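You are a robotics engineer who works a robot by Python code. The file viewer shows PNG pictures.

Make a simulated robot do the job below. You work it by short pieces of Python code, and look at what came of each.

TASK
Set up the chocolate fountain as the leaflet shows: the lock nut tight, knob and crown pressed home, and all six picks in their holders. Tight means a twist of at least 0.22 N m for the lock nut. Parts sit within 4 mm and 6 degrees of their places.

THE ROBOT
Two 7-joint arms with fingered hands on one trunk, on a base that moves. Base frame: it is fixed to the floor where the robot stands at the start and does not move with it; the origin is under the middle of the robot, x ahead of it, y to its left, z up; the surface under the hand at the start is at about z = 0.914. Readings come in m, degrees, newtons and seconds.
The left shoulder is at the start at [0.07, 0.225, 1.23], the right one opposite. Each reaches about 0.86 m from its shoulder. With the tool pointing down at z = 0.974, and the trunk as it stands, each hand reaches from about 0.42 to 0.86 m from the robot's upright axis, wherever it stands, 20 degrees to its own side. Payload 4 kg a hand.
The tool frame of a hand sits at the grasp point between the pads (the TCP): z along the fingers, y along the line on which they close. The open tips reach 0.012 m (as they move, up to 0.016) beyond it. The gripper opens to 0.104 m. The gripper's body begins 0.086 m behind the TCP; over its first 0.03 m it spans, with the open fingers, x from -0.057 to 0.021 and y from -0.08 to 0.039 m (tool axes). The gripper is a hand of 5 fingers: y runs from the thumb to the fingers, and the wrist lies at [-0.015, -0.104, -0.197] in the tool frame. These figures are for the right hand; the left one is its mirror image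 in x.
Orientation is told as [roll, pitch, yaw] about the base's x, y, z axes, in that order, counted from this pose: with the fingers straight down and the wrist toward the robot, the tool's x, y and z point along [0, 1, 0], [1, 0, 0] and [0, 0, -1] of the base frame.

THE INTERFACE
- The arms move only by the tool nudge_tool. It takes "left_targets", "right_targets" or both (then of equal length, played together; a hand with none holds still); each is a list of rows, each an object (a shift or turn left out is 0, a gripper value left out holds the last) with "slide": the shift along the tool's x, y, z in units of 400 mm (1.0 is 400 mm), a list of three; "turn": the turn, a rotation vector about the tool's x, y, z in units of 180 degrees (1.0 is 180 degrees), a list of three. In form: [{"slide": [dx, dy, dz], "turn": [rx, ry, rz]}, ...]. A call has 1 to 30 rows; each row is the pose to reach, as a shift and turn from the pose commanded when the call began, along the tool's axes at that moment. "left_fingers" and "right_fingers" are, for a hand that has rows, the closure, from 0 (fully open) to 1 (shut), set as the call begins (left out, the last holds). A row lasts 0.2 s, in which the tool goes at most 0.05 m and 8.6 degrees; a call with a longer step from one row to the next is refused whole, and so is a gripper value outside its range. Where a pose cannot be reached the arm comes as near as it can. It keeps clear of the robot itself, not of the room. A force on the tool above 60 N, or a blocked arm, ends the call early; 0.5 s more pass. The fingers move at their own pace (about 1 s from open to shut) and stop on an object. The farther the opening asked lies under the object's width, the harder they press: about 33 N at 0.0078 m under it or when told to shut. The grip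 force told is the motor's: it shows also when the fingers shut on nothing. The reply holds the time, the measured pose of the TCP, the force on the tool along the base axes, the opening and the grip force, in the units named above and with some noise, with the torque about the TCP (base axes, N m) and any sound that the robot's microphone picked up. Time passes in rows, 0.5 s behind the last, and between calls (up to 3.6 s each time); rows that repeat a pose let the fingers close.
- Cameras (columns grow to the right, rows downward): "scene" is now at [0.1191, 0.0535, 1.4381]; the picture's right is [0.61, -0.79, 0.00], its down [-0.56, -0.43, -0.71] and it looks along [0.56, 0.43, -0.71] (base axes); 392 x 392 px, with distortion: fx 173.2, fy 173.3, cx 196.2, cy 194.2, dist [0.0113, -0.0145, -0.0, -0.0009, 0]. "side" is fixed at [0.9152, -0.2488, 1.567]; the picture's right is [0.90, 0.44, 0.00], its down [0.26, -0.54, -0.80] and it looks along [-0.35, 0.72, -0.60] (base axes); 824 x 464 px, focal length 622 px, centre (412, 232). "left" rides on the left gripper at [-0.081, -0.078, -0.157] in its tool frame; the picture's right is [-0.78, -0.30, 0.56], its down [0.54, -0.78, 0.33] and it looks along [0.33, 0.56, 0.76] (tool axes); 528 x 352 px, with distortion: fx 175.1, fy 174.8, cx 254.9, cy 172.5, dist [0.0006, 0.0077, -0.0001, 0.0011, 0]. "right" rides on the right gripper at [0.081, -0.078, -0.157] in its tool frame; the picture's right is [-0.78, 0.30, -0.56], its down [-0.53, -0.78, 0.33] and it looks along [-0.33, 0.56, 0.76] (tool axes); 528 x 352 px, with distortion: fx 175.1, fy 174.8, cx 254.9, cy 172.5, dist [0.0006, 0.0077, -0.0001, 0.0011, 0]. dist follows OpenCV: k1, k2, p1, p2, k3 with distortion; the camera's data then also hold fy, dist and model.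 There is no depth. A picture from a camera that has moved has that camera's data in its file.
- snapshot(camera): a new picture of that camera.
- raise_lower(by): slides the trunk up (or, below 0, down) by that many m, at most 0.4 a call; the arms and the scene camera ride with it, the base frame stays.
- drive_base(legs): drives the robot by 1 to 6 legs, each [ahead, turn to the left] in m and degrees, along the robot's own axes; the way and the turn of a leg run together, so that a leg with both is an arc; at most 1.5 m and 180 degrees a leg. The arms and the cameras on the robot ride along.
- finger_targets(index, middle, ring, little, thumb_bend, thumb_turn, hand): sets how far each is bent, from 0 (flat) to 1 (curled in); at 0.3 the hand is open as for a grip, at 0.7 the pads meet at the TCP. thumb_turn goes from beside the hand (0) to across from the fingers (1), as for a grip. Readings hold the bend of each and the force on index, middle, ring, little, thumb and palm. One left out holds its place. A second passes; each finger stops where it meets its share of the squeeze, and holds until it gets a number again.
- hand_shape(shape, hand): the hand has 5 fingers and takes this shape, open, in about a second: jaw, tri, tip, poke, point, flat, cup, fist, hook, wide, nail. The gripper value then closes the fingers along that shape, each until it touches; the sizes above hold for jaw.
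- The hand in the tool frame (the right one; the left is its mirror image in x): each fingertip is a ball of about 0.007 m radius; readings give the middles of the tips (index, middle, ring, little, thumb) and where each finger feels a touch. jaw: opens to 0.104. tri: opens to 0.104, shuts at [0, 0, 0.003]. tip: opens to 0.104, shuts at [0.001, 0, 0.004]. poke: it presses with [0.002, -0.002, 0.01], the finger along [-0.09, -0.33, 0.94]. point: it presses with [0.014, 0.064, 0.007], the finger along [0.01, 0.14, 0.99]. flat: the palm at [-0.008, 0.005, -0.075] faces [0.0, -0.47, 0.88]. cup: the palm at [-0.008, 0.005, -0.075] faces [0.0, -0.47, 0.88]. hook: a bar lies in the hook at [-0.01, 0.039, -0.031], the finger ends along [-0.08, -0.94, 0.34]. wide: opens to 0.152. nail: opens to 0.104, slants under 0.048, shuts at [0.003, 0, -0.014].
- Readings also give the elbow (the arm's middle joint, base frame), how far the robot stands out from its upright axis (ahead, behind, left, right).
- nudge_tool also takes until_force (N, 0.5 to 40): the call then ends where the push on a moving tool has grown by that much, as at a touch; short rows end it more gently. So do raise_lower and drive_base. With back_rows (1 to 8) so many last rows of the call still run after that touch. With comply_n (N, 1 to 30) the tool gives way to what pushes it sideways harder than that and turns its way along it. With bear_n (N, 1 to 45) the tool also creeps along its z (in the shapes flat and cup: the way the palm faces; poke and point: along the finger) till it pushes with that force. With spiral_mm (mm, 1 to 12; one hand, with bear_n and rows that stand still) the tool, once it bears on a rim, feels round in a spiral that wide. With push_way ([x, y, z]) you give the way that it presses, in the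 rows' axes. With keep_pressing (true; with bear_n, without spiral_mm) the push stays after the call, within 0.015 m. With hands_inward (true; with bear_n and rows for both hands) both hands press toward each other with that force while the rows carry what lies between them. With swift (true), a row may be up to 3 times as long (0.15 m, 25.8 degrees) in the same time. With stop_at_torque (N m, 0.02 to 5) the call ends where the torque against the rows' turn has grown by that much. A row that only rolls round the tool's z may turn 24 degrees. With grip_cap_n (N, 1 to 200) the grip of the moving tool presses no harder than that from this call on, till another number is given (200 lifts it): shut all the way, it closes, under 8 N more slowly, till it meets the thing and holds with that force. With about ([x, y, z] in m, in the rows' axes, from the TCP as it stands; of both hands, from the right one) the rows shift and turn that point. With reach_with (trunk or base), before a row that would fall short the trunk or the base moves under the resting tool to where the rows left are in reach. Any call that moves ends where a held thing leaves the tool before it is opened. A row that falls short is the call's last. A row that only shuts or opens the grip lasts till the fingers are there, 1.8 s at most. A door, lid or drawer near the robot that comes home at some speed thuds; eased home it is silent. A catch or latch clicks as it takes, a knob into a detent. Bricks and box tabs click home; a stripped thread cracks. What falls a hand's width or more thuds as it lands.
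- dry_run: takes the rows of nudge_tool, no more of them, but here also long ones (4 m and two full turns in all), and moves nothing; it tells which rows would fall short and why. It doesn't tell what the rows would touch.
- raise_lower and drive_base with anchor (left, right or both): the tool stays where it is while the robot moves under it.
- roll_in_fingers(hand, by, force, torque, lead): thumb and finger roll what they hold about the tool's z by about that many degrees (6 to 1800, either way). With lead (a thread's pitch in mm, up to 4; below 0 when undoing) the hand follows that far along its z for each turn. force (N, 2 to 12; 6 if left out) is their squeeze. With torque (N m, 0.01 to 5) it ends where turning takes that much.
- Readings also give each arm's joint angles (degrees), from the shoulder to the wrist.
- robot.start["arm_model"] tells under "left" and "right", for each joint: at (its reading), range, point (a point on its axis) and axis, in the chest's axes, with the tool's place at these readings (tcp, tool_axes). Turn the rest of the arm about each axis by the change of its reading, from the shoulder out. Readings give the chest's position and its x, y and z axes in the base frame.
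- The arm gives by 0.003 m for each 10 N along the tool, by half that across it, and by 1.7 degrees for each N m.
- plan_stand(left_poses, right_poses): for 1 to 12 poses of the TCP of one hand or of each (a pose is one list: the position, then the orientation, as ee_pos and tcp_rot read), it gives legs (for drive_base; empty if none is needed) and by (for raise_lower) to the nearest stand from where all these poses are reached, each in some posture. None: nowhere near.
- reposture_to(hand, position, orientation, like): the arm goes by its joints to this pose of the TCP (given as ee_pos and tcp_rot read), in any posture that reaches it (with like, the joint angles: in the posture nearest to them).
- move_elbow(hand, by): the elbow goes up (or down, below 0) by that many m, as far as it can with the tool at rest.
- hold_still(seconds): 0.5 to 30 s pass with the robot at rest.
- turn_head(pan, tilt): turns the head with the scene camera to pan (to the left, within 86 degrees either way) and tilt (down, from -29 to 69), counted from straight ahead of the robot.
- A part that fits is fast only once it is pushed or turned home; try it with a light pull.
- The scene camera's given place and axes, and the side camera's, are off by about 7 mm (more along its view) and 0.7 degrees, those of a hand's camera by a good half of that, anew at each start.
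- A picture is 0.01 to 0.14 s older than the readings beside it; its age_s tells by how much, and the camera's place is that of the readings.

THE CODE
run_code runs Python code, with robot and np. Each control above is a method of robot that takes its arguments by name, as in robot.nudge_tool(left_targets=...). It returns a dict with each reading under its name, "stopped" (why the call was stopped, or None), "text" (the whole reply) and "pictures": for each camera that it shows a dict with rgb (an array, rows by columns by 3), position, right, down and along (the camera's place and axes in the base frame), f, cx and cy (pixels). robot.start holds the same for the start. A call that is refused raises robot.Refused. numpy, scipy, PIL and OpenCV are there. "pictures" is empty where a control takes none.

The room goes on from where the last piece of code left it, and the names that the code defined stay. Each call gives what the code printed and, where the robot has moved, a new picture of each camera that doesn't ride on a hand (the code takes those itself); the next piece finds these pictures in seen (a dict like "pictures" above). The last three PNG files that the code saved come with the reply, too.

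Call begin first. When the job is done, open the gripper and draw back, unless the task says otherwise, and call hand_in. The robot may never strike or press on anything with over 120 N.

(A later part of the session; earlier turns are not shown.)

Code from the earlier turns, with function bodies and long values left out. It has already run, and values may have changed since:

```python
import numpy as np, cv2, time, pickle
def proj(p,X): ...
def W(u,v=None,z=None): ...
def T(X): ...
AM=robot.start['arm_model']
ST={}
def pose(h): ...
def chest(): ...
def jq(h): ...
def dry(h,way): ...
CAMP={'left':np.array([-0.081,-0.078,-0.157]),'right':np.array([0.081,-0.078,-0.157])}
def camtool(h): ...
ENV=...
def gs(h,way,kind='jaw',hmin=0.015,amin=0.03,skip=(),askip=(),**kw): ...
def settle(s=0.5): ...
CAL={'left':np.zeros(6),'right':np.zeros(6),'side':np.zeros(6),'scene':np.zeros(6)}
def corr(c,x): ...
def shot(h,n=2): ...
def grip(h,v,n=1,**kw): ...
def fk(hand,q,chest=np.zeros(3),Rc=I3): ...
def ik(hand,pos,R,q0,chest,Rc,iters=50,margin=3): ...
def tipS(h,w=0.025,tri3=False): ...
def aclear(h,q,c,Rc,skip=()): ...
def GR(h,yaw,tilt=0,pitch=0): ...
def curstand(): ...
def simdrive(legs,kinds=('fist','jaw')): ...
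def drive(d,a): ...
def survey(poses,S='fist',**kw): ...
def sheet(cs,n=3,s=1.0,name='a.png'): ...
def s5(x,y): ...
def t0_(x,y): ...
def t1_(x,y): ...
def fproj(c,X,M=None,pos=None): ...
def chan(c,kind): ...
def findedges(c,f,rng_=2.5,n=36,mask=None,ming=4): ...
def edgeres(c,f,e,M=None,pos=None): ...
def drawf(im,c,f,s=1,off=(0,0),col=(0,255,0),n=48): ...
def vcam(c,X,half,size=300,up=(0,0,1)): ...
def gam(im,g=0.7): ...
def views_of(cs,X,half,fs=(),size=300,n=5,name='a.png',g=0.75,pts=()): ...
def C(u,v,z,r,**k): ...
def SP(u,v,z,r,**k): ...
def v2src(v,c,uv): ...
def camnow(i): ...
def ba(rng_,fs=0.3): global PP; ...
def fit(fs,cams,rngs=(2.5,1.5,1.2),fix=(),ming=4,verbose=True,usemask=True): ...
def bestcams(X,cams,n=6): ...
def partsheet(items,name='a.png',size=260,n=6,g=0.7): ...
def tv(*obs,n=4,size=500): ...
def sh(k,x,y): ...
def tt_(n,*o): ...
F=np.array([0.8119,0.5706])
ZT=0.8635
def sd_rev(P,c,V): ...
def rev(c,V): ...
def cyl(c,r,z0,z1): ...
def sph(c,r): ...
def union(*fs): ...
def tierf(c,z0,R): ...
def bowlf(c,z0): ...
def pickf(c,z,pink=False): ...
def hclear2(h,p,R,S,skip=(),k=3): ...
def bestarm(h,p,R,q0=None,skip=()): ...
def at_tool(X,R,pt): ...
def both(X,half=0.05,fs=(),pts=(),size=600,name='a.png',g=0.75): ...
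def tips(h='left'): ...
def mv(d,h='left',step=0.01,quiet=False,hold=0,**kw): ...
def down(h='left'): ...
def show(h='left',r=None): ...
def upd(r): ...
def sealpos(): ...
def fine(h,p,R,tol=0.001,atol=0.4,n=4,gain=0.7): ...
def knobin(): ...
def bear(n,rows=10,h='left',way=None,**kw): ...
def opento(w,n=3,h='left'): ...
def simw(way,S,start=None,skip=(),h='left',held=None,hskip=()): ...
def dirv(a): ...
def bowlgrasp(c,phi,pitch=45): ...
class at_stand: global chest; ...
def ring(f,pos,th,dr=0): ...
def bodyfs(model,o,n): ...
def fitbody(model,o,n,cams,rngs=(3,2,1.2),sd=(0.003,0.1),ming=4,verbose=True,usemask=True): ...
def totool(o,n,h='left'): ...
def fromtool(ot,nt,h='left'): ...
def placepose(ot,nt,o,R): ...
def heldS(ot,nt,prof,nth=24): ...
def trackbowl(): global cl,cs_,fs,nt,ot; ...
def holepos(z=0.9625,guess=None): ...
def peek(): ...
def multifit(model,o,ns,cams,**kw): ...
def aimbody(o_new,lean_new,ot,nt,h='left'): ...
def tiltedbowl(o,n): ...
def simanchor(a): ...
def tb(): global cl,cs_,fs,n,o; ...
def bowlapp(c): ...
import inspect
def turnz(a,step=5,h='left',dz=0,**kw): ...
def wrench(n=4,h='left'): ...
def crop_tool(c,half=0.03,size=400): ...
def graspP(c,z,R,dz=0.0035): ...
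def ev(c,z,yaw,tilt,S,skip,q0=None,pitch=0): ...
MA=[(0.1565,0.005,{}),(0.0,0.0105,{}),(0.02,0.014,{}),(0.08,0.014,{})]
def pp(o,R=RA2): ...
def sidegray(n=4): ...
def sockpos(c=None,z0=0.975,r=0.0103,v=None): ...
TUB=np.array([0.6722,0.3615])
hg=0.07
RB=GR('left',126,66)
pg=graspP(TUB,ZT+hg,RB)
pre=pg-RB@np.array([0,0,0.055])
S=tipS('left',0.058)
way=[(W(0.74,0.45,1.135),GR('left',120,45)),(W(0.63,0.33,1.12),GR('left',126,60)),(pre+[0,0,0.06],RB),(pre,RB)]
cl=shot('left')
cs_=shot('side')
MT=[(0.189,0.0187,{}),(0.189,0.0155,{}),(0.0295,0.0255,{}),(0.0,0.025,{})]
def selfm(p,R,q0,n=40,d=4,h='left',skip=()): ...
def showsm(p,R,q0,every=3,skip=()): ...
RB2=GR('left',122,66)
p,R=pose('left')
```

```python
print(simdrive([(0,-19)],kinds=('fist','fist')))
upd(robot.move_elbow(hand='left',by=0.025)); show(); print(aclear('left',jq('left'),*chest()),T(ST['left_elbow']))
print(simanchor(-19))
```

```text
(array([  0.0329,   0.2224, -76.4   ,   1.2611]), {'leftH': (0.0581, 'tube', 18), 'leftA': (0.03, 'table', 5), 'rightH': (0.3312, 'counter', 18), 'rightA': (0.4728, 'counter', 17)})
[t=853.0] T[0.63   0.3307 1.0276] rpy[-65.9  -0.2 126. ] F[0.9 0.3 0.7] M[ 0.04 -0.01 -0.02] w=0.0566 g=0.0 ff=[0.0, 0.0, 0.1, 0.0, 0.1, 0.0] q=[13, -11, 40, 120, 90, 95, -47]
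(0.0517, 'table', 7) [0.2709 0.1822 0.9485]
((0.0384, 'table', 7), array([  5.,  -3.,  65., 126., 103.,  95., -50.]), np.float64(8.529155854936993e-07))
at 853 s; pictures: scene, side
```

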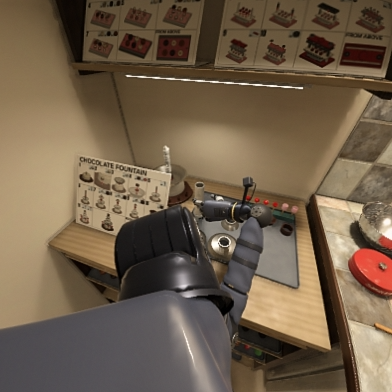

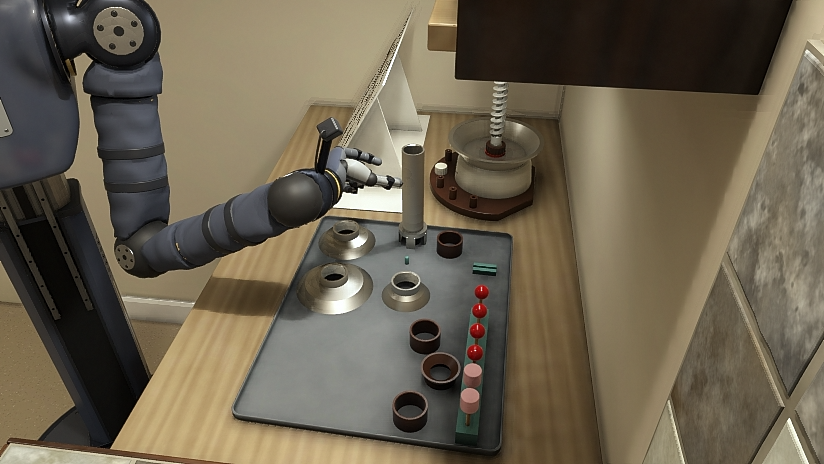

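```python
def astate(): print('   stand',curstand().round(3),'elb',T(ST['left_elbow']).round(3),aclear('left',jq('left'),*chest()),jq('left').round().astype(int).tolist())
r=upd(robot.drive_base(legs=[[0,-10]],anchor='left')); show(); astate()
upd(robot.move_elbow(hand='left',by=0.04)); astate()
r=upd(robot.drive_base(legs=[[0,-9]],anchor='left')); show(); astate()
showsm(*pose('left'),jq('left'))
```

```text
[t=855.5] T[0.6299 0.3307 1.0272] rpy[-66.1  -0.1 125.8] F[ 0.3 -0.7  0.4] M[ 0.04 -0.   -0.04] w=0.0566 g=0.1 ff=[0.0, 0.0, 0.0, 0.1, 0.1, 0.0] q=[10, -7, 53, 124, 96, 94, -49]
   stand [  0.033   0.223 -67.2     1.262] elb [0.275 0.176 0.938] (0.0442, 'table', 7) [10, -7, 53, 124, 96, 94, -49]
   stand [  0.033   0.223 -67.2     1.262] elb [0.267 0.146 0.946] (0.0532, 'table', 7) [14, -10, 57, 124, 93, 88, -50]
[t=858.7] T[0.6297 0.3288 1.028 ] rpy[-66.2  -0.1 125.8] F[-1.1  0.3 -0.1] M[ 0.02 -0.05  0.01] w=0.0566 g=0.1 ff=[0.0, 0.0, 0.0, 0.0, 0.0, 0.0] q=[11, -6, 70, 126, 99, 88, -52]
   stand [  0.038   0.221 -76.4     1.262] elb [0.273 0.136 0.939] (0.0456, 'table', 7) [11, -6, 70, 126, 99, 88, -52]
   [-10, 5, 55, 126, 112, 112, -44] elb [0.3  0.26 0.94] (0.0289, 'table', 5)
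   [2, -2, 63, 126, 104, 98, -49] elb [0.28 0.19 0.93] (0.0377, 'table', 7)
   [16, -8, 73, 126, 97, 83, -52] elb [0.27 0.11 0.95] (0.0518, 'table', 7)
   [30, -11, 83, 126, 91, 68, -53] elb [0.27 0.04 0.98] (0.0778, 'table', 7)
   [44, -11, 94, 126, 84, 53, -52] elb [ 0.28 -0.02  1.02] (0.0906, 'counter', 5)
   [57, -9, 104, 126, 75, 39, -48] elb [ 0.3  -0.07  1.08] (0.1042, 'cstuff', 7)
   [68, -5, 112, 126, 62, 28, -40] elb [ 0.33 -0.09  1.13] (0.0973, 'cstuff', 7)
   [76, -2, 118, 126, 47, 20, -28] elb [ 0.35 -0.1   1.17] (0.108, 'cstuff', 7)
   [81, 1, 121, 126, 30, 17, -12] elb [ 0.37 -0.1   1.2 ] (0.1209, 'cstuff', 8)
   [85, 4, 123, 126, 12, 15, 3] elb [ 0.38 -0.1   1.22] (0.1316, 'cstuff', 8)
   [88, 6, 125, 126, -5, 15, 19] elb [ 0.39 -0.1   1.24] (0.1425, 'cstuff', 8)
   [91, 8, 127, 126, -22, 16, 35] elb [ 0.41 -0.09  1.26] (0.1546, 'cstuff', 8)
   [95, 11, 130, 126, -39, 18, 51] elb [ 0.42 -0.09  1.28] (0.1663, 'tL', 17)
   [101, 16, 132, 126, -56, 24, 65] elb [ 0.44 -0.07  1.31] (0.1663, 'tL', 17)
   [109, 24, 136, 126, -70, 34, 76] elb [ 0.48 -0.04  1.35] (0.1663, 'tL', 17)
   [120, 34, 139, 126, -81, 49, 81] elb [0.51 0.02 1.38] (0.1653, 'shelf', 7)
   [120, 34, 139, 126, -81, 49, 81] elb [0.51 0.02 1.38] (0.1653, 'shelf', 7)
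at 859 s; pictures: scene, side
```

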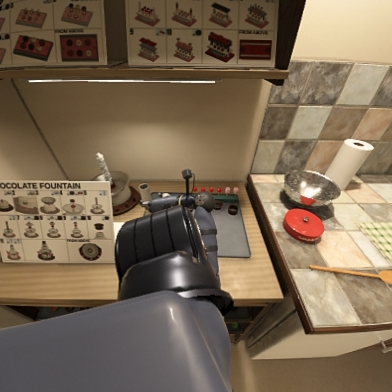

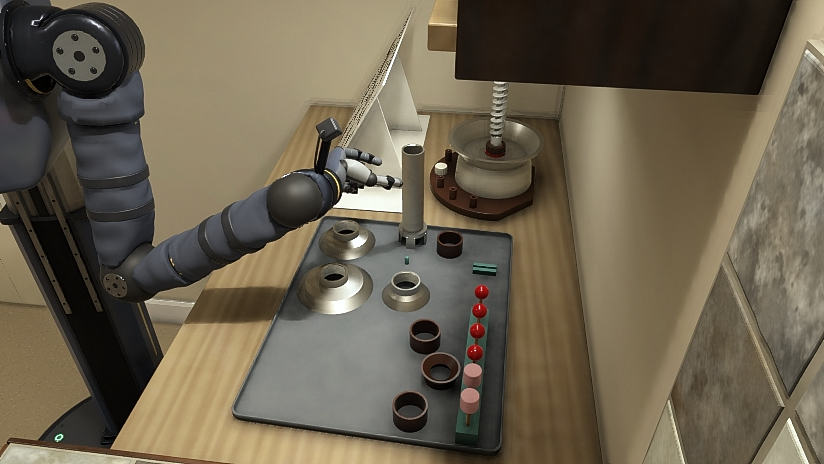

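```python
upd(robot.move_elbow(hand='left',by=0.12)); astate()
upd(robot.move_elbow(hand='left',by=0.11)); astate(); show()
settle(); gs('left',[(pre,RB)],S,hmin=0.015,step=0.015); astate()
cl=shot('left'); cs_=shot('side')
o,n,fs=fitbody(MT[:3],np.r_[TUB,ZT],[0,0,1],[cl,cs_],sd=(0.002,0.01))
views_of([cl,cs_],np.r_[TUB,0.96],0.12,bodyfs(MT,np.r_[TUB,ZT],[0,0,1]),800,2)
```

```text
stand [  0.038   0.221 -76.4     1.262] elb [ 0.297 -0.052  1.058] (0.1004, 'counter', 5) [53, -10, 101, 126, 79, 44, -51]
   stand [  0.038   0.221 -76.4     1.263] elb [ 0.349 -0.098  1.167] (0.1048, 'cstuff', 7) [75, -2, 117, 126, 51, 22, -32]
[t=861.5] T[0.6299 0.3292 1.0278] rpy[-66.2  -0.1 125.8] F[ 0.2 -0.1  0.4] M[ 0.   -0.02  0.03] w=0.0566 g=0.1 ff=[0.0, 0.0, 0.1, 0.0, 0.0, 0.0] q=[75, -2, 117, 126, 51, 22, -32]
[t=863.5] T[0.6299 0.3293 0.9565] rpy[-66.2  -0.2 125.8] F[ 0.6 -0.3 -0.5] M[ 0.01 -0.07  0.03] w=0.0566 g=0.1 ff=[0.0, 0.1, 0.1, 0.0, 0.0, 0.0] q=[68, -2, 124, 117, 45, 22, -15]
   sim ((0.0285, 'tM', 46), (0.0865, 'cstuff', 7), np.float64(0.0), array([ 64.,  -4., 121., 117.,  54.,  26., -22.])) now arm (0.0858, 'cstuff', 7)
   stand [  0.038   0.221 -76.4     1.264] elb [ 0.344 -0.083  1.126] (0.0858, 'cstuff', 7) [68, -2, 124, 117, 45, 22, -15]
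body [0.6698 0.3492 0.8645] lean deg (u,v) [0.9 3.1] n 218 med 0.37
at 864 s; pictures: scene, side, a.png
```

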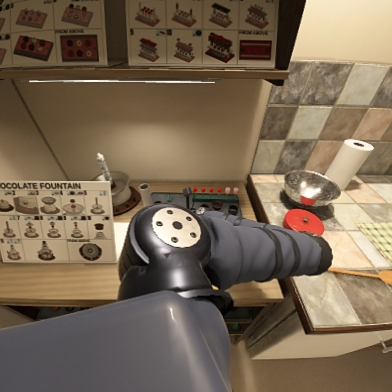

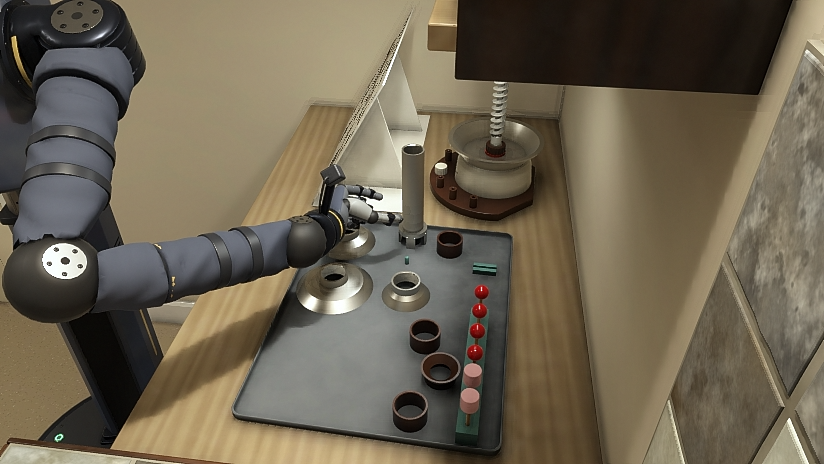

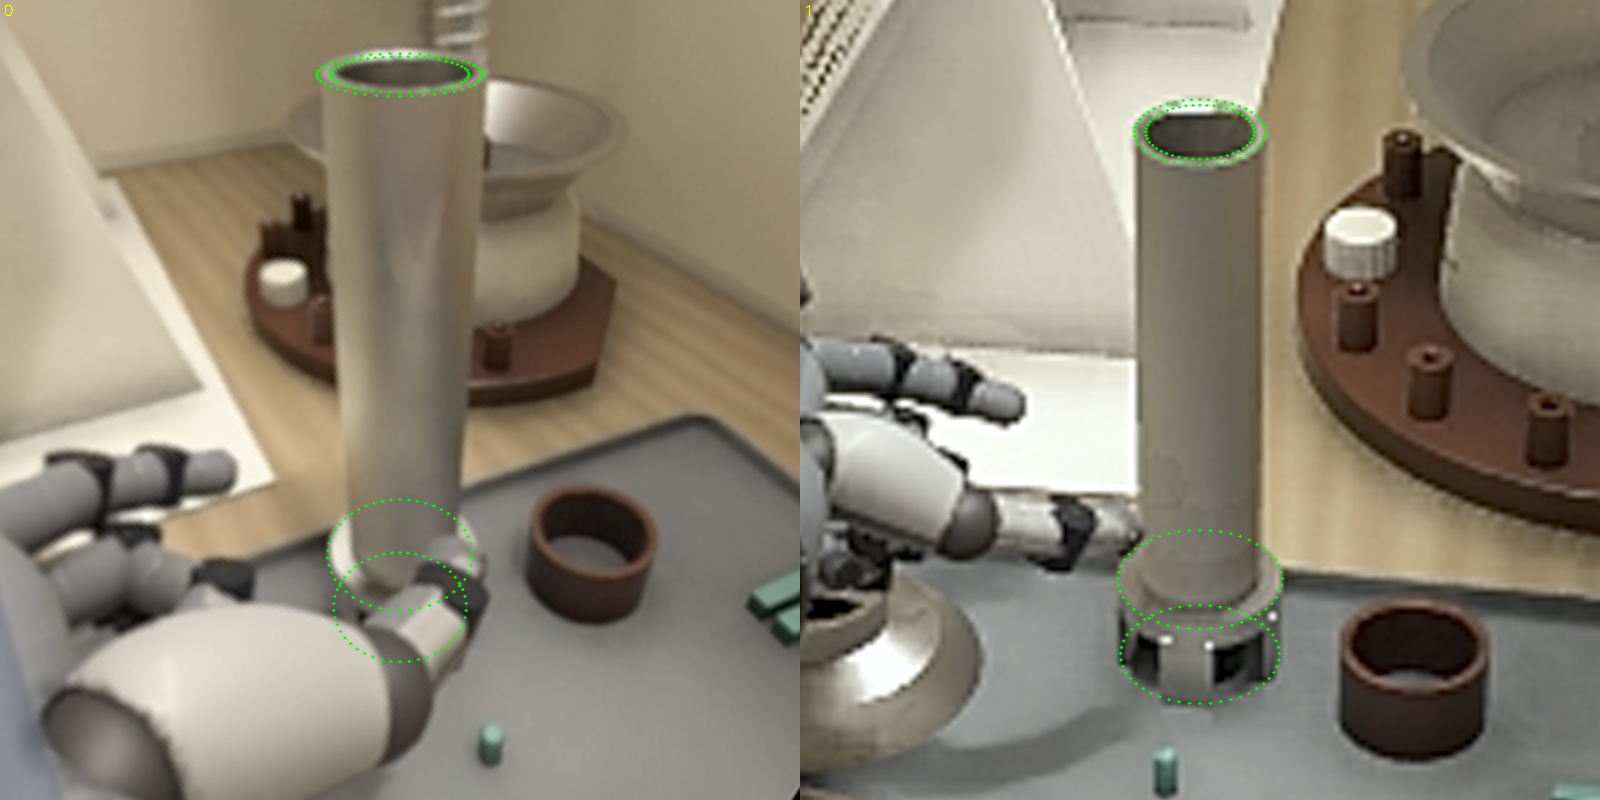

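```python
settle()
gs('left',[(pg-RB@np.array([0,0,0.022]),RB)],S,hmin=0.006,step=0.01)
print(fine('left',pg-RB@np.array([0,0,0.022]),RB))
gs('left',[(pg,RB)],S,hmin=0.006,step=0.005,skip=('tube',),until_force=3)
print(fine('left',pg,RB,tol=0.0007))
tp=tips(); print(tp[[0,4]],tp[[0,4]].mean(0))
cl,cs_=both(np.r_[TUB,0.935],0.06,bodyfs(MT,np.r_[TUB,ZT],[0,0,1])+[C(*TUB,ZT+hg,0.0187),SP(*tp[0],0.007),SP(*tp[4],0.007)],size=600)
```

```text
[t=866.3] T[0.6526 0.3484 0.945 ] rpy[-65.9   0.3 126.4] F[ 0.2  0.  -0.3] M[-0.02 -0.   -0.02] w=0.0566 g=0.1 ff=[0.0, 0.0, 0.0, 0.0, 0.0, 0.0] q=[65, 4, 124, 112, 45, 22, -16]
   sim ((0.015, 'tube', 28), (0.0799, 'cstuff', 7), np.float64(0.0), array([ 65.,   3., 124., 112.,  45.,  22., -16.])) now arm (0.0803, 'cstuff', 7)
[-0.14  0.29 -1.27]
[t=872.0] T[0.6697 0.3597 0.9361] rpy[-66.1  -0.1 126.3] F[-0.3  0.6 -0.3] M[-0.03  0.03 -0.04] w=0.0566 g=0.1 ff=[0.1, 0.0, 0.1, 0.0, 0.0, 0.0] q=[63, 7, 124, 108, 45, 22, -16]
   sim ((0.0188, 'tM', 45), (0.0696, 'tL', 17), np.float64(0.0), array([ 63.,   7., 124., 108.,  45.,  22., -16.])) now arm (0.0706, 'tL', 17)
[ 0.45 -0.08 -0.22]
[[0.6531 0.3899 0.9329]
 [0.6937 0.3312 0.9337]] [0.6734 0.3606 0.9333]
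at 875 s; pictures: scene, side, a.png
```

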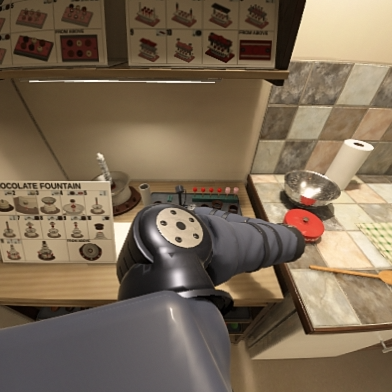

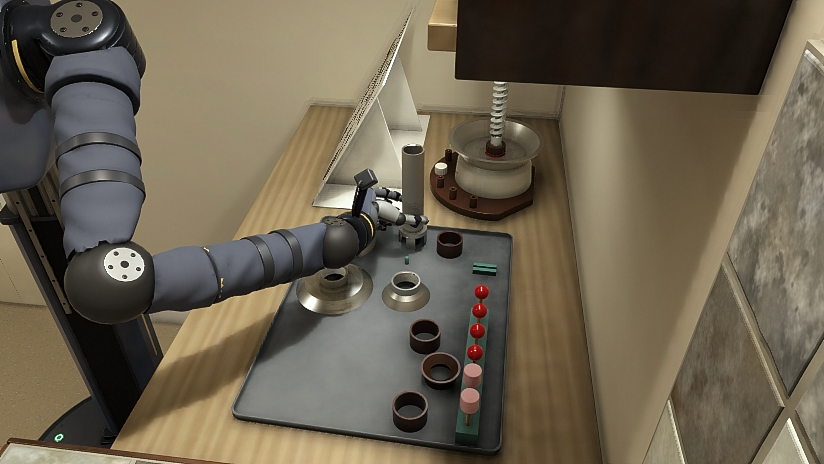

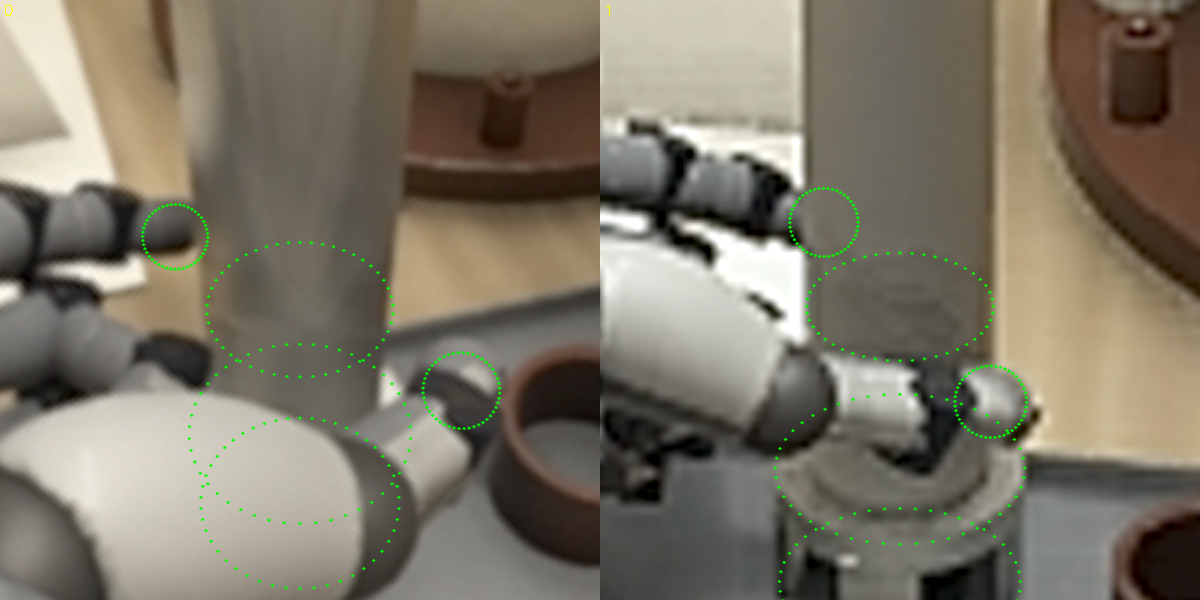

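```python
opento(0.045,3)
grip('left',1.0,6,grip_cap_n=7); show()
grip('left',1.0,4,grip_cap_n=22); show()
ENV.pop('tube',None)
settle(); otT,ntT=totool(np.r_[TUB,ZT],[0,0,1.]); print(otT,ntT)
r=mv([0,0,0.045],step=0.004,until_force=6)
print(wrench(2)); o,n=fromtool(otT,ntT)
cl,cs_=both(o+[0,0,0.09],0.12,bodyfs(MT,o,n),size=800)
```

```text
[t=878.6] T[0.67   0.3598 0.9348] rpy[-66.2  -0.2 125.8] F[-0.1 -0.1 -0.1] M[ 0.03  0.03 -0.01] w=0.0302 g=6.9 ff=[6.6, 0.0, 0.0, 0.0, 6.4, 0.0] q=[63, 6, 124, 108, 45, 22, -16]
   >> ['left_touch: [[-0.0001, 0.0182, 0.005], -, -, -, [0.0003, -0.0192, 0.0026]]']
[t=879.5] T[0.6699 0.3598 0.9349] rpy[-66.2  -0.1 125.8] F[-0.5  0.1  0.3] M[ 0.04 -0.01  0.01] w=0.028 g=22.1 ff=[22.0, 0.1, 0.1, 0.0, 22.1, 0.0] q=[63, 6, 124, 108, 45, 22, -16]
   >> ['left_touch: [[0.0003, 0.0182, 0.0039], -, -, -, [-0.0003, -0.0189, 0.0017]]']
[0.064  0.0001 0.0314] [-0.915   0.0035 -0.4035]
[t=882.8] T[0.6709 0.3598 0.9795] rpy[-66.2  -0.1 125.8] F[ 0.9  0.5 -1.2] M[ 0.01  0.02 -0.03] w=0.0281 g=21.5 ff=[21.9, 0.0, 0.1, 0.0, 21.9, 0.0] q=[70, 8, 122, 114, 43, 19, -21]
   >> ['left_touch: [[-0.0002, 0.018, 0.0039], -, -, -, [-0.0005, -0.0184, 0.0023]]']
(array([ 0.1,  0.3, -1.3]), array([-0.001,  0.011,  0.01 ]))
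at 885 s; pictures: scene, side, a.png
```

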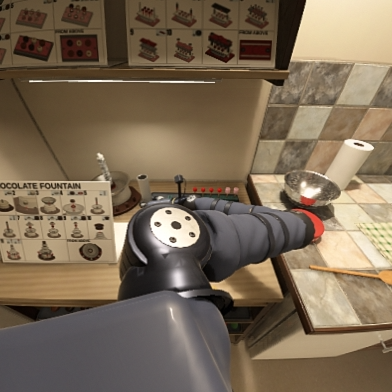

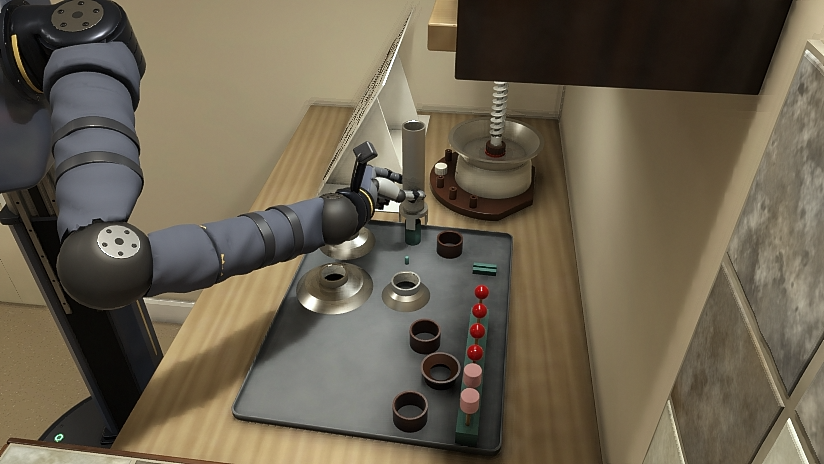

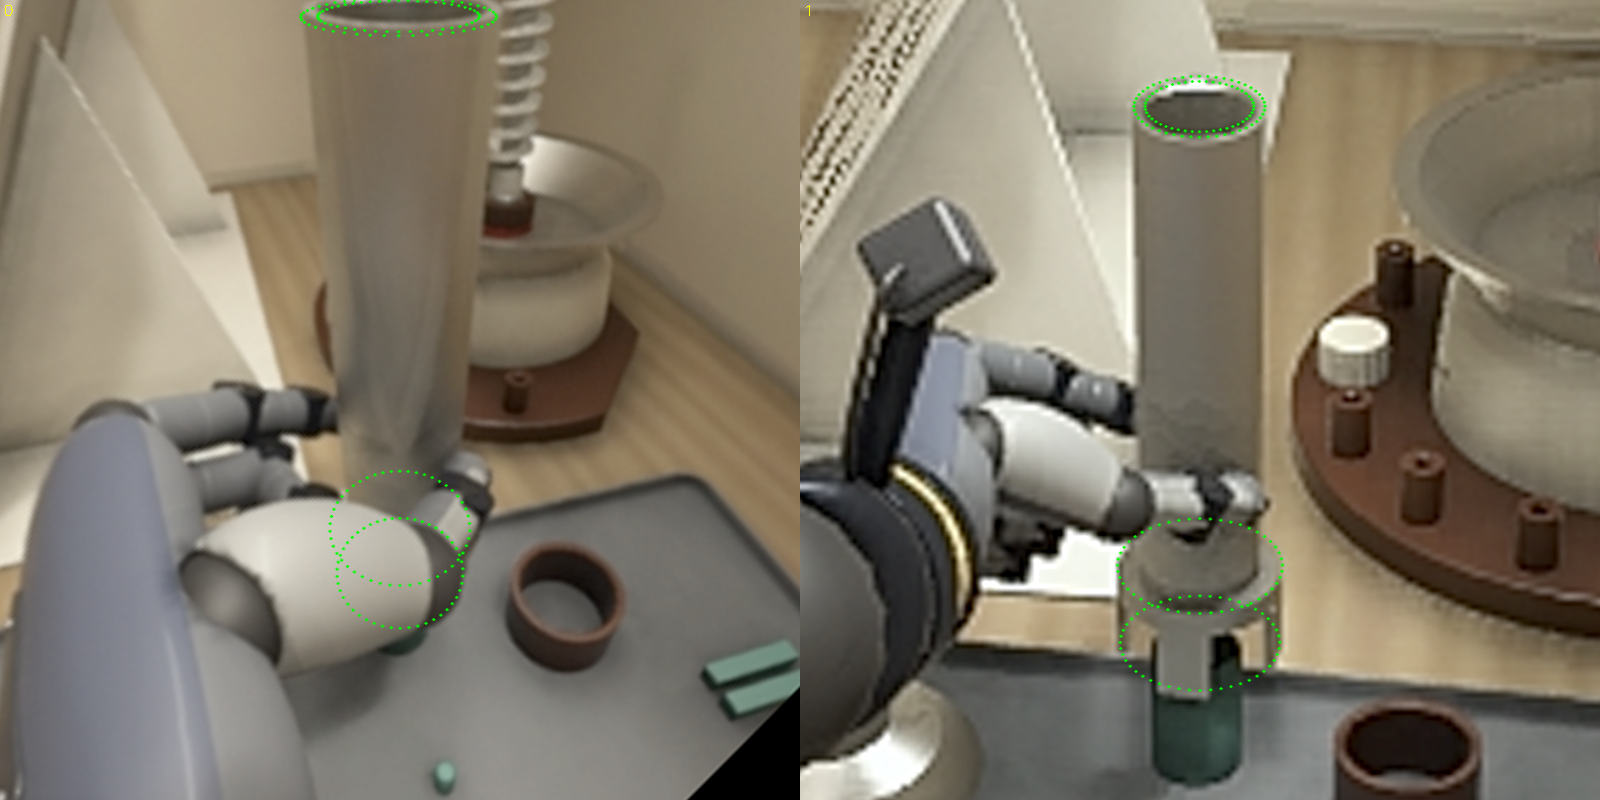

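```python
r=mv([0,0,0.05],step=0.005,until_force=6)
print(wrench(2)); o,n=fromtool(otT,ntT)
cl,cs_=both(o+[0,0,0.07],0.14,bodyfs(MT,o,n),size=800)
```

```text
[t=887.2] T[0.6703 0.3597 1.0303] rpy[-66.2  -0.1 125.8] F[ 0.4  0.5 -1.1] M[-0.01  0.03  0.  ] w=0.0281 g=21.2 ff=[21.9, 0.1, 0.1, 0.0, 21.9, 0.0] q=[78, 9, 118, 120, 40, 16, -26]
   >> ['left_touch: [[0.0006, 0.0179, 0.0038], -, -, -, [0.0004, -0.019, 0.0018]]']
(array([-0.2,  0. , -1.6]), array([ 0.011, -0.014,  0.015]))
at 889 s; pictures: scene, side, a.png
```

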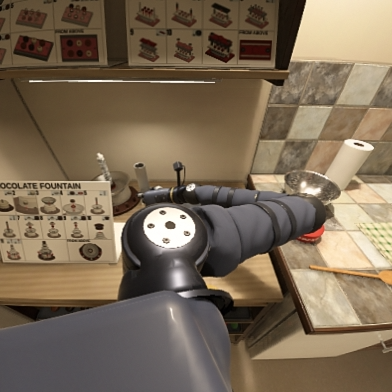

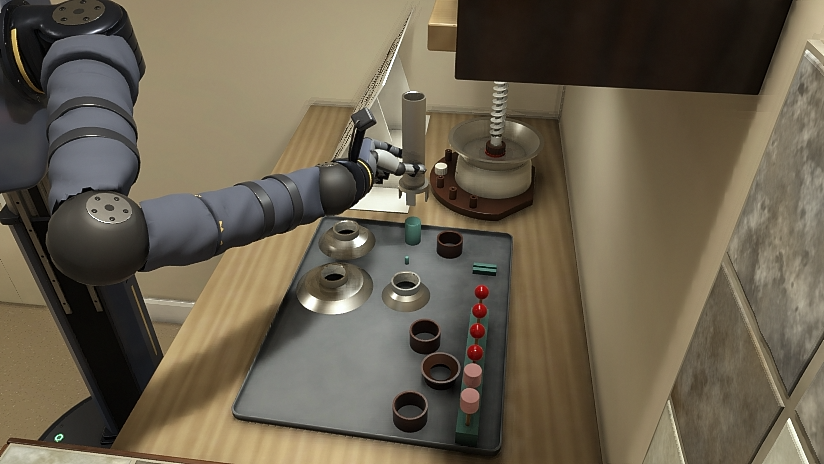

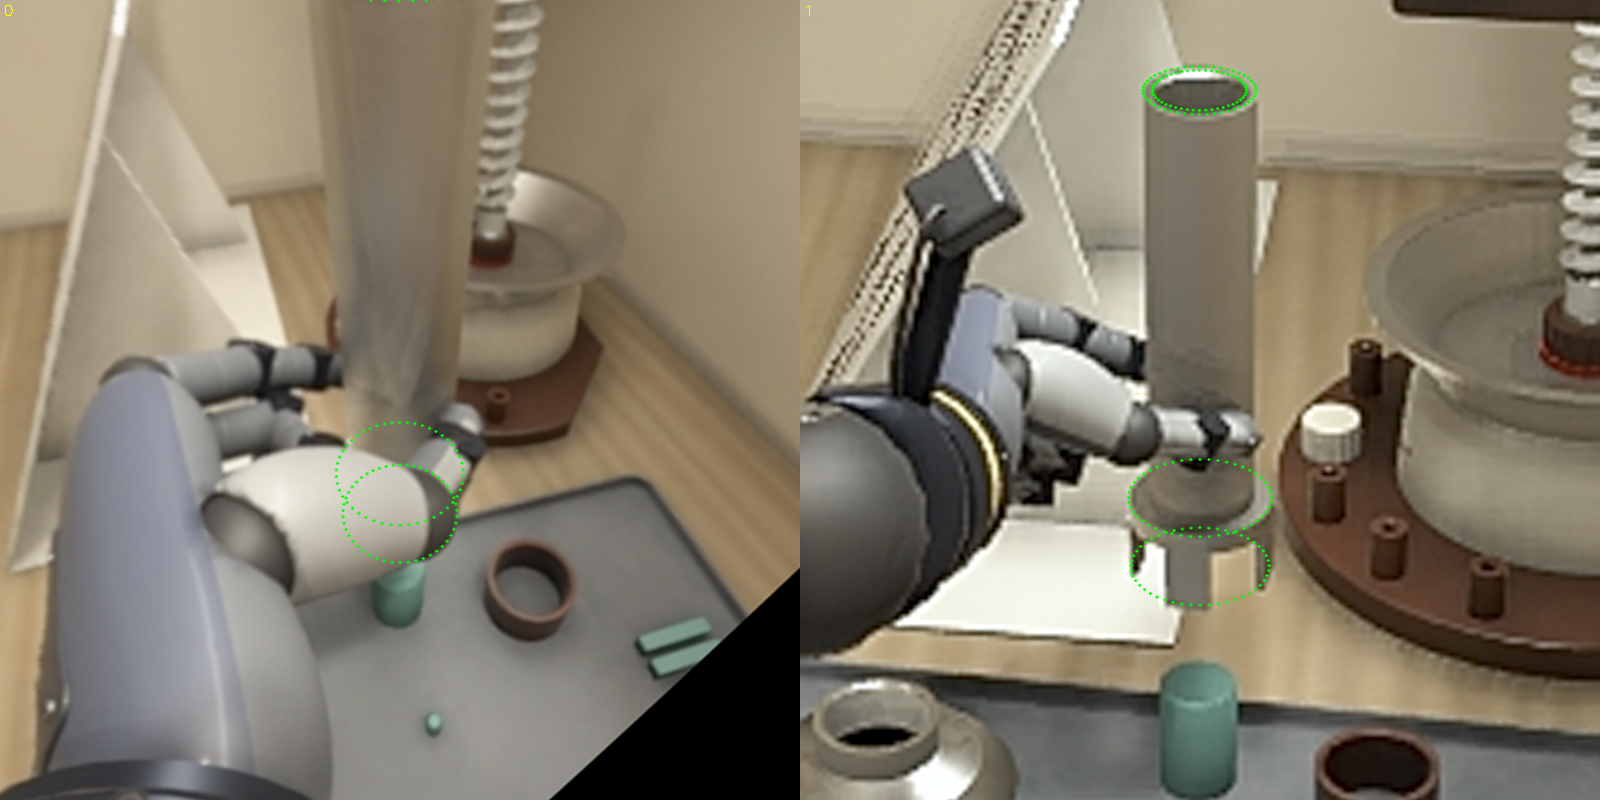

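```python
ENV['plug']=cyl(TUB,0.0145,ZT,0.913)
S=tipS('left',0.034); HS=heldS(otT,ntT,[(0.0255,0),(0.0255,0.03),(0.019,0.08),(0.019,0.13),(0.019,0.189)])
def pp(o,R): return placepose(otT,ntT,np.array(o),R)
RB2=GR('left',126,66)
way=[pp([0.70,0.37,1.05],RB),pp([0.76,0.44,1.132],RB2),pp([F[0],F[1],1.132],RB2)]
settle(); st=simw(way,S,held=HS)
w2=[pp([F[0],F[1],z],RB2) for z in(1.09,1.0,0.936)]
simw(w2,S,start=st,skip=('auger',),held=HS,hskip=('auger','nut','boss','seal'))
print(dry('left',way+w2))
```

```text
[0.698 0.368 1.121] hand (0.0662, 'leaflet', 24) arm (0.1204, 'cstuff') obj (0.0565, 'plug') err 0.0 [89, 14, 105, 121, 34, 17, -36] min|q6| 16
[0.758 0.438 1.203] hand (0.0338, 'shelf', 13) arm (0.1007, 'shelf') obj (0.07, 'shelf') err 0.0 [101, 29, 91, 110, 28, 16, -47] min|q6| 16
[0.81  0.569 1.203] hand (0.0248, 'shelf', 13) arm (0.0715, 'shelf') obj (0.013, 'auger') err 0.0 [109, 53, 86, 90, 27, 12, -51] min|q6| 12
[0.81  0.569 1.161] hand (0.0353, 'shelf', 13) arm (0.0789, 'shelf') obj (0.0805, 'shelf') err 0.0 [101, 54, 95, 90, 27, 10, -46] min|q6| 10
[0.81  0.569 1.071] hand (0.0735, 'bowl', 46) arm (0.0882, 'leaflet') obj (0.0645, 'bowl') err 0.0 [78, 55, 115, 85, 30, 10, -36] min|q6| 9
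[0.81  0.569 1.007] hand (0.0138, 'bowl', 45) arm (0.0874, 'leaflet') obj (0.0005, 'bowl') err 0.0 [61, 52, 127, 80, 32, 12, -28] min|q6| 10
every row is in reach
left fingertips at the last pose, as now bent (base frame): [[0.564, 0.816, 1.005], [0.549, 0.752, 1.023], [0.543, 0.741, 1.01], [0.539, 0.732, 1.002], [0.601, 0.79, 1.006]]
at 890 s; pictures: scene, side
```

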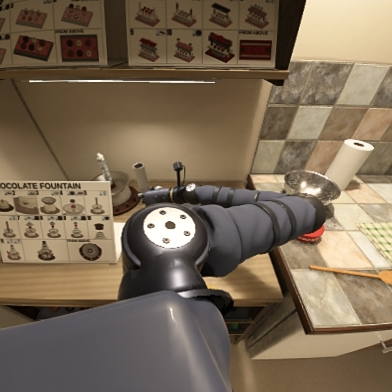

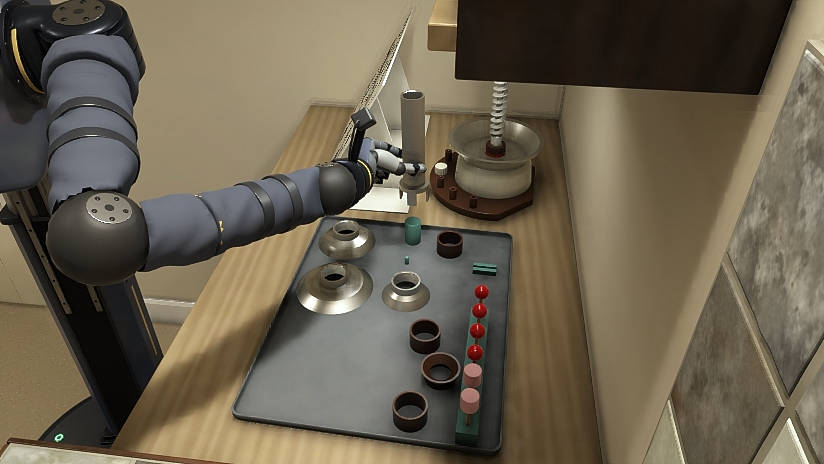

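```python
def toolcam(c):
    """camera of the left hand expressed in the tool frame (free of reading noise)"""
    d=dict(c); M=camtool('left'); d.update(position=CAMP['left'].copy(),right=M[:,0],down=M[:,1],along=M[:,2]); return corr(d,CAL['left'])
def silh(c,o,n,zs,r,rng=0.005,dz=0.006,pol=0):
    """lateral offsets of a cylinder's two silhouette edges from the model, in the frame of c"""
    g=c['rgb'].astype(np.float32); out=[]
    pos=np.array(c['position'])
    for z in zs:
        C0=o+n*z; d=pos-C0; d=d-n*(d@n); D=np.linalg.norm(d); a=d/D; b=np.cross(n,a); res=[]
        for sg in(-1,1):
            t=np.linspace(-rng,rng,81); k=r/D; e=a*k+sg*b*np.sqrt(1-k*k)
            X=C0+e*r+t[None,:,None]*e+np.linspace(-dz,dz,13)[:,None,None]*n
            uv=proj(c,X.reshape(-1,3)).reshape(13,81,2).astype(np.float32)
            pr=cv2.remap(g,uv[...,0],uv[...,1],cv2.INTER_CUBIC).mean(0); pr=cv2.GaussianBlur(pr,(1,0),sigmaX=0.01,sigmaY=2)
            gr=np.linalg.norm(np.gradient(pr,axis=0),axis=1); i=int(np.argmax(gr[3:-3]))+3
            w=np.clip(gr-0.6*gr[i],0,None); w[np.abs(np.arange(81)-i)>12]=0
            res.append((t@w/w.sum(),gr[i]))
        out.append([z,(res[1][0]-res[0][0])/2*1000,(res[1][0]+res[0][0])/2*1000,min(res[0][1],res[1][1])])
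    return np.array(out),b
for i in range(4):
    cl=shot('left'); cs_=shot('side'); o,n=fromtool(otT,ntT)
    A,b=silh(toolcam(cl),otT,ntT,[0.10,0.125,0.15,0.175],0.0187)
    B,b2=silh(cs_,W(o),W(n),[0.045,0.10,0.15,0.175],0.0187)
    print(ST['time'],A[:,1].round(2),A[:,2].round(2),'| side',B[:,1].round(2),B[:,2].round(2),o.round(4),ST['left_fingertips'][0],ST['left_fingertips'][4])
    settle(1.5)
print(T(pose('left')[1]@b),T(b2))
```

```text
890.8 [-1.54  2.03  1.   -1.69] [ 1.77 -2.3  -2.04 -0.01] | side [ 0.74 -0.02  0.2   0.22] [-0.03  0.08  0.05  0.07] [0.6727 0.3616 0.9587] [0.0002, 0.0216, 0.0041] [-0.0002, -0.0239, 0.0029]
893.3 [-1.35  0.74  3.05  0.83] [ 1.98  0.17 -1.29  0.55] | side [ 0.71 -0.02  0.19  0.23] [-0.06  0.09  0.03  0.07] [0.6727 0.3616 0.9587] [0.0002, 0.0216, 0.0041] [-0.0002, -0.0239, 0.0029]
895.8 [-1.33  0.77  3.09  0.82] [ 1.98  0.16 -1.33  0.54] | side [ 0.7  -0.01  0.2   0.25] [-0.08  0.08  0.04  0.07] [0.6727 0.3616 0.9587] [0.0002, 0.0216, 0.0041] [-0.0002, -0.0239, 0.0029]
898.3 [-1.33  0.73  3.07  0.83] [ 1.98  0.18 -1.3   0.55] | side [ 0.7  -0.02  0.2   0.25] [-0.08  0.08  0.03  0.07] [0.6727 0.3616 0.9587] [0.0002, 0.0216, 0.0041] [-0.0002, -0.0239, 0.0029]
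[ 0.9533 -0.302   0.0014] [0.9927 0.1207 0.0008]
at 900 s; pictures: scene, side
```

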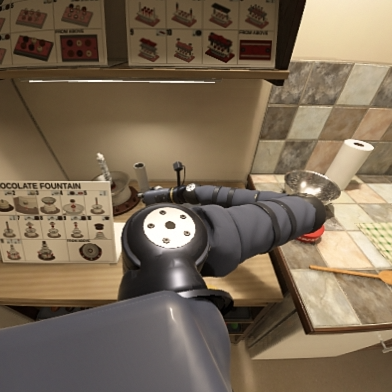

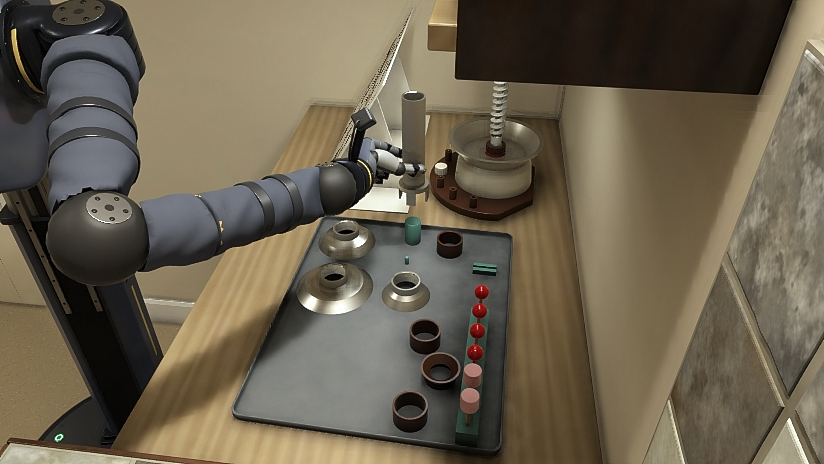

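```python
RB2=GR('left',131,66)
way=[pp([0.70,0.37,1.05],RB),pp([0.76,0.44,1.130],RB2),pp([0.795,0.535,1.130],RB2)]
settle(); gs('left',way[:1],S,hmin=0.015,step=0.015); astate()
settle(); gs('left',way[1:],S,hmin=0.015,step=0.012); astate()
cl=shot('left'); sc=shot('scene',3); o,n=fromtool(otT,ntT); print(o,n)
fA=bodyfs(MA,np.r_[F,0.9605],[0,0,1])
views_of([cl,sc],np.r_[F,1.14],0.1,bodyfs(MT,o,n)+fA,800,2)
```

```text
[t=902.8] T[0.6968 0.3676 1.1218] rpy[-66.   -0.1 126.2] F[ 0.4  0.7 -0.9] M[ 0.02 -0.02 -0.02] w=0.0281 g=21.9 ff=[22.0, 0.1, 0.0, 0.1, 22.0, 0.1] q=[90, 14, 104, 121, 33, 17, -36]
   >> ['left_touch: [[0.0001, 0.0174, 0.004], -, -, -, [-0.0001, -0.0192, 0.0025]]']
   sim ((0.0662, 'leaflet', 24), (0.1215, 'cstuff', 5), np.float64(0.0), array([ 89.,  14., 105., 121.,  34.,  17., -36.])) now arm (0.1781, 'cstuff', 5)
   stand [  0.038   0.221 -76.4     1.264] elb [ 0.436 -0.079  1.255] (0.1781, 'cstuff', 5) [90, 14, 104, 121, 33, 17, -36]
[t=907.8] T[0.7933 0.533  1.2005] rpy[-66.1  -0.4 131. ] F[ 0.5 -0.2 -1.2] M[-0.02 -0.    0.  ] w=0.0281 g=21.4 ff=[21.8, 0.0, 0.1, 0.1, 21.9, 0.0] q=[102, 47, 89, 93, 26, 20, -45]
   >> ['left_touch: [[0.0003, 0.0181, 0.0043], -, -, -, [0.0007, -0.019, 0.0028]]']
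   sim ((0.0268, 'shelf', 13), (0.0803, 'shelf', 14), np.float64(0.0), array([101.,  47.,  89.,  93.,  28.,  20., -46.])) now arm (0.0801, 'shelf', 14)
   stand [  0.038   0.221 -76.4     1.263] elb [0.567 0.065 1.308] (0.0801, 'shelf', 14) [102, 47, 89, 93, 26, 20, -45]
[0.7951 0.5349 1.129 ] [ 0.0036 -0.0015  1.    ]
at 909 s; pictures: scene, side, a.png
```

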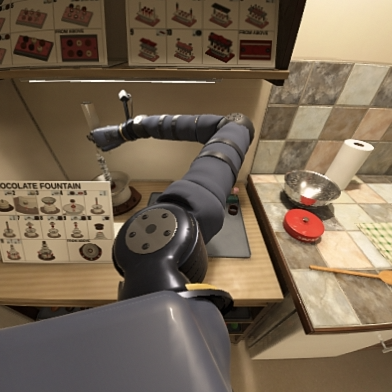

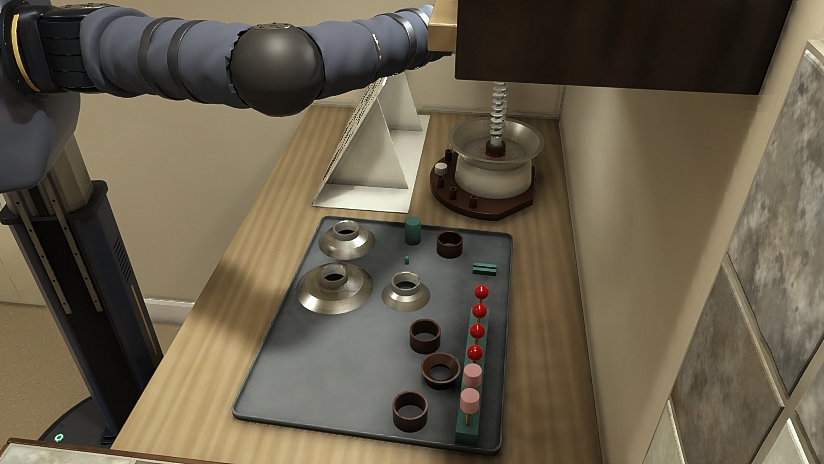

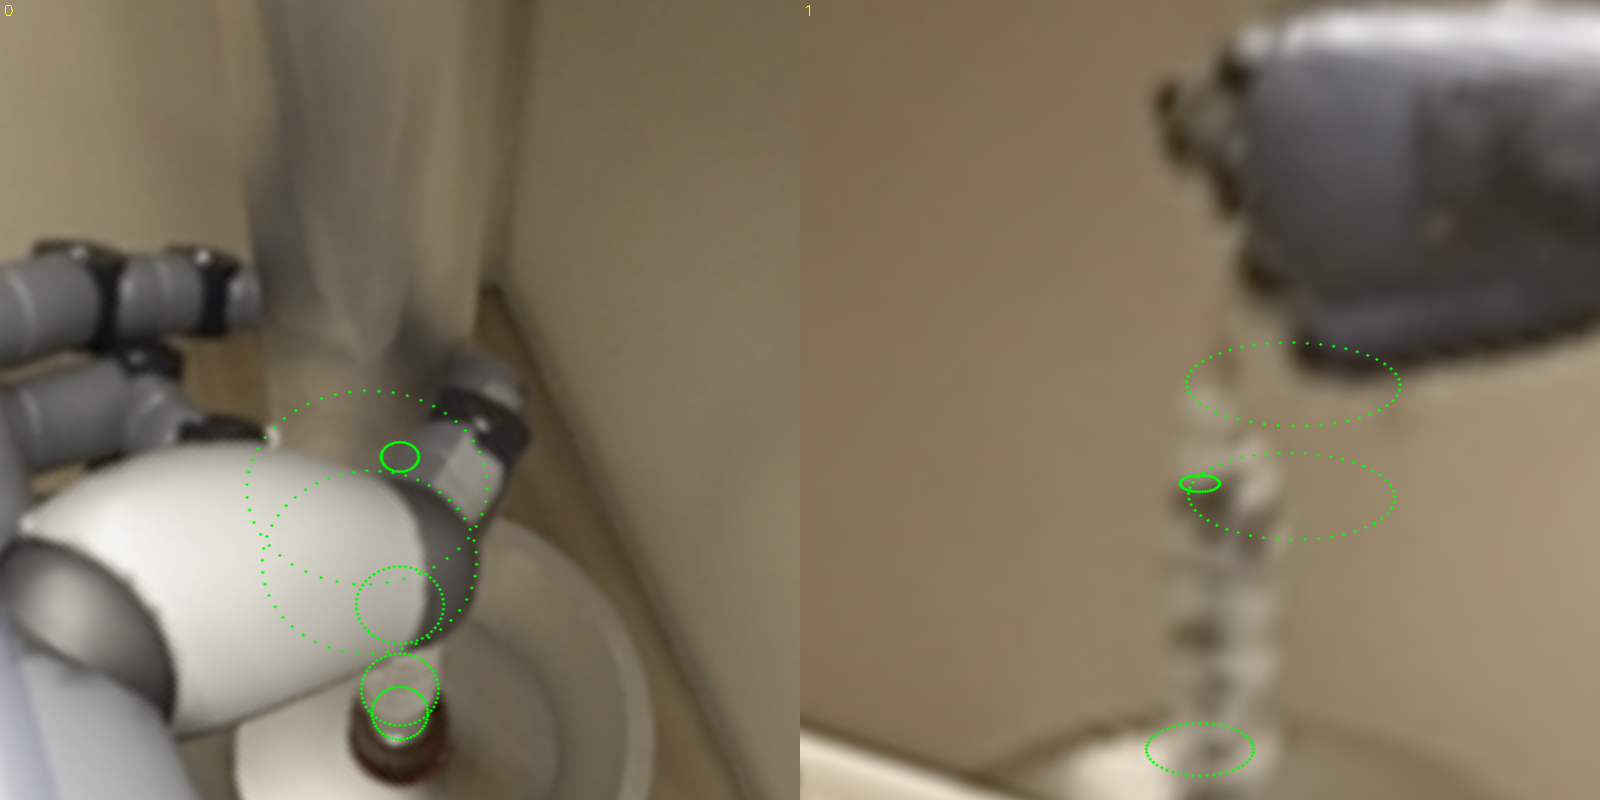

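```python
tgt=np.array([0.8113,0.5706])
settle(); gs('left',[pp([*tgt,1.130],RB2)],S,hmin=0.015,step=0.008)
print(fine('left',*pp([*tgt,1.126],RB2),tol=0.0007))
print(fromtool(otT,ntT))
r=mv([0,0,-0.03],step=0.002,until_force=2.2)
print(wrench(2),fromtool(otT,ntT))
o,n=fromtool(otT,ntT)
cl,cs_=both(np.r_[F,1.04],0.11,bodyfs(MT,o,n)+fA,size=700)
```

```text
[t=910.6] T[0.8099 0.5695 1.2016] rpy[-66.3   0.  131. ] F[ 0.6  0.2 -0.7] M[ 0.02 -0.04  0.  ] w=0.0281 g=21.9 ff=[21.8, 0.0, 0.0, 0.0, 21.7, 0.0] q=[104, 54, 87, 86, 26, 20, -46]
   >> ['left_touch: [[-0.0003, 0.0185, 0.0036], -, -, -, [0.0, -0.0193, 0.0022]]']
   sim ((0.0268, 'shelf', 13), (0.0738, 'shelf', 13), np.float64(0.0), array([103.,  54.,  88.,  86.,  27.,  20., -46.])) now arm (0.0733, 'shelf', 13)
[0.56 0.04 0.4 ]
(array([0.8118, 0.5711, 1.1264]), array([ 0.0008, -0.0062,  1.    ]))
[t=917.8] T[0.8126 0.5684 1.1689] rpy[-66.4  -0.5 131.1] F[-0.8 -0.2 -1.5] M[-0.01  0.    0.02] w=0.0277 g=21.8 ff=[21.5, 0.0, 0.0, 0.0, 21.5, 0.1] q=[97, 54, 94, 86, 26, 19, -42]
   >> ['left_touch: [[-0.0005, 0.0173, 0.0035], -, -, -, [-0.0001, -0.019, 0.0015]]']
(array([ 0.2, -0.8, -0.8]), array([ 0.003, -0.022,  0.015])) (array([0.8145, 0.5709, 1.0977]), array([ 0.0008, -0.0062,  1.    ]))
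at 920 s; pictures: scene, side, a.png
```

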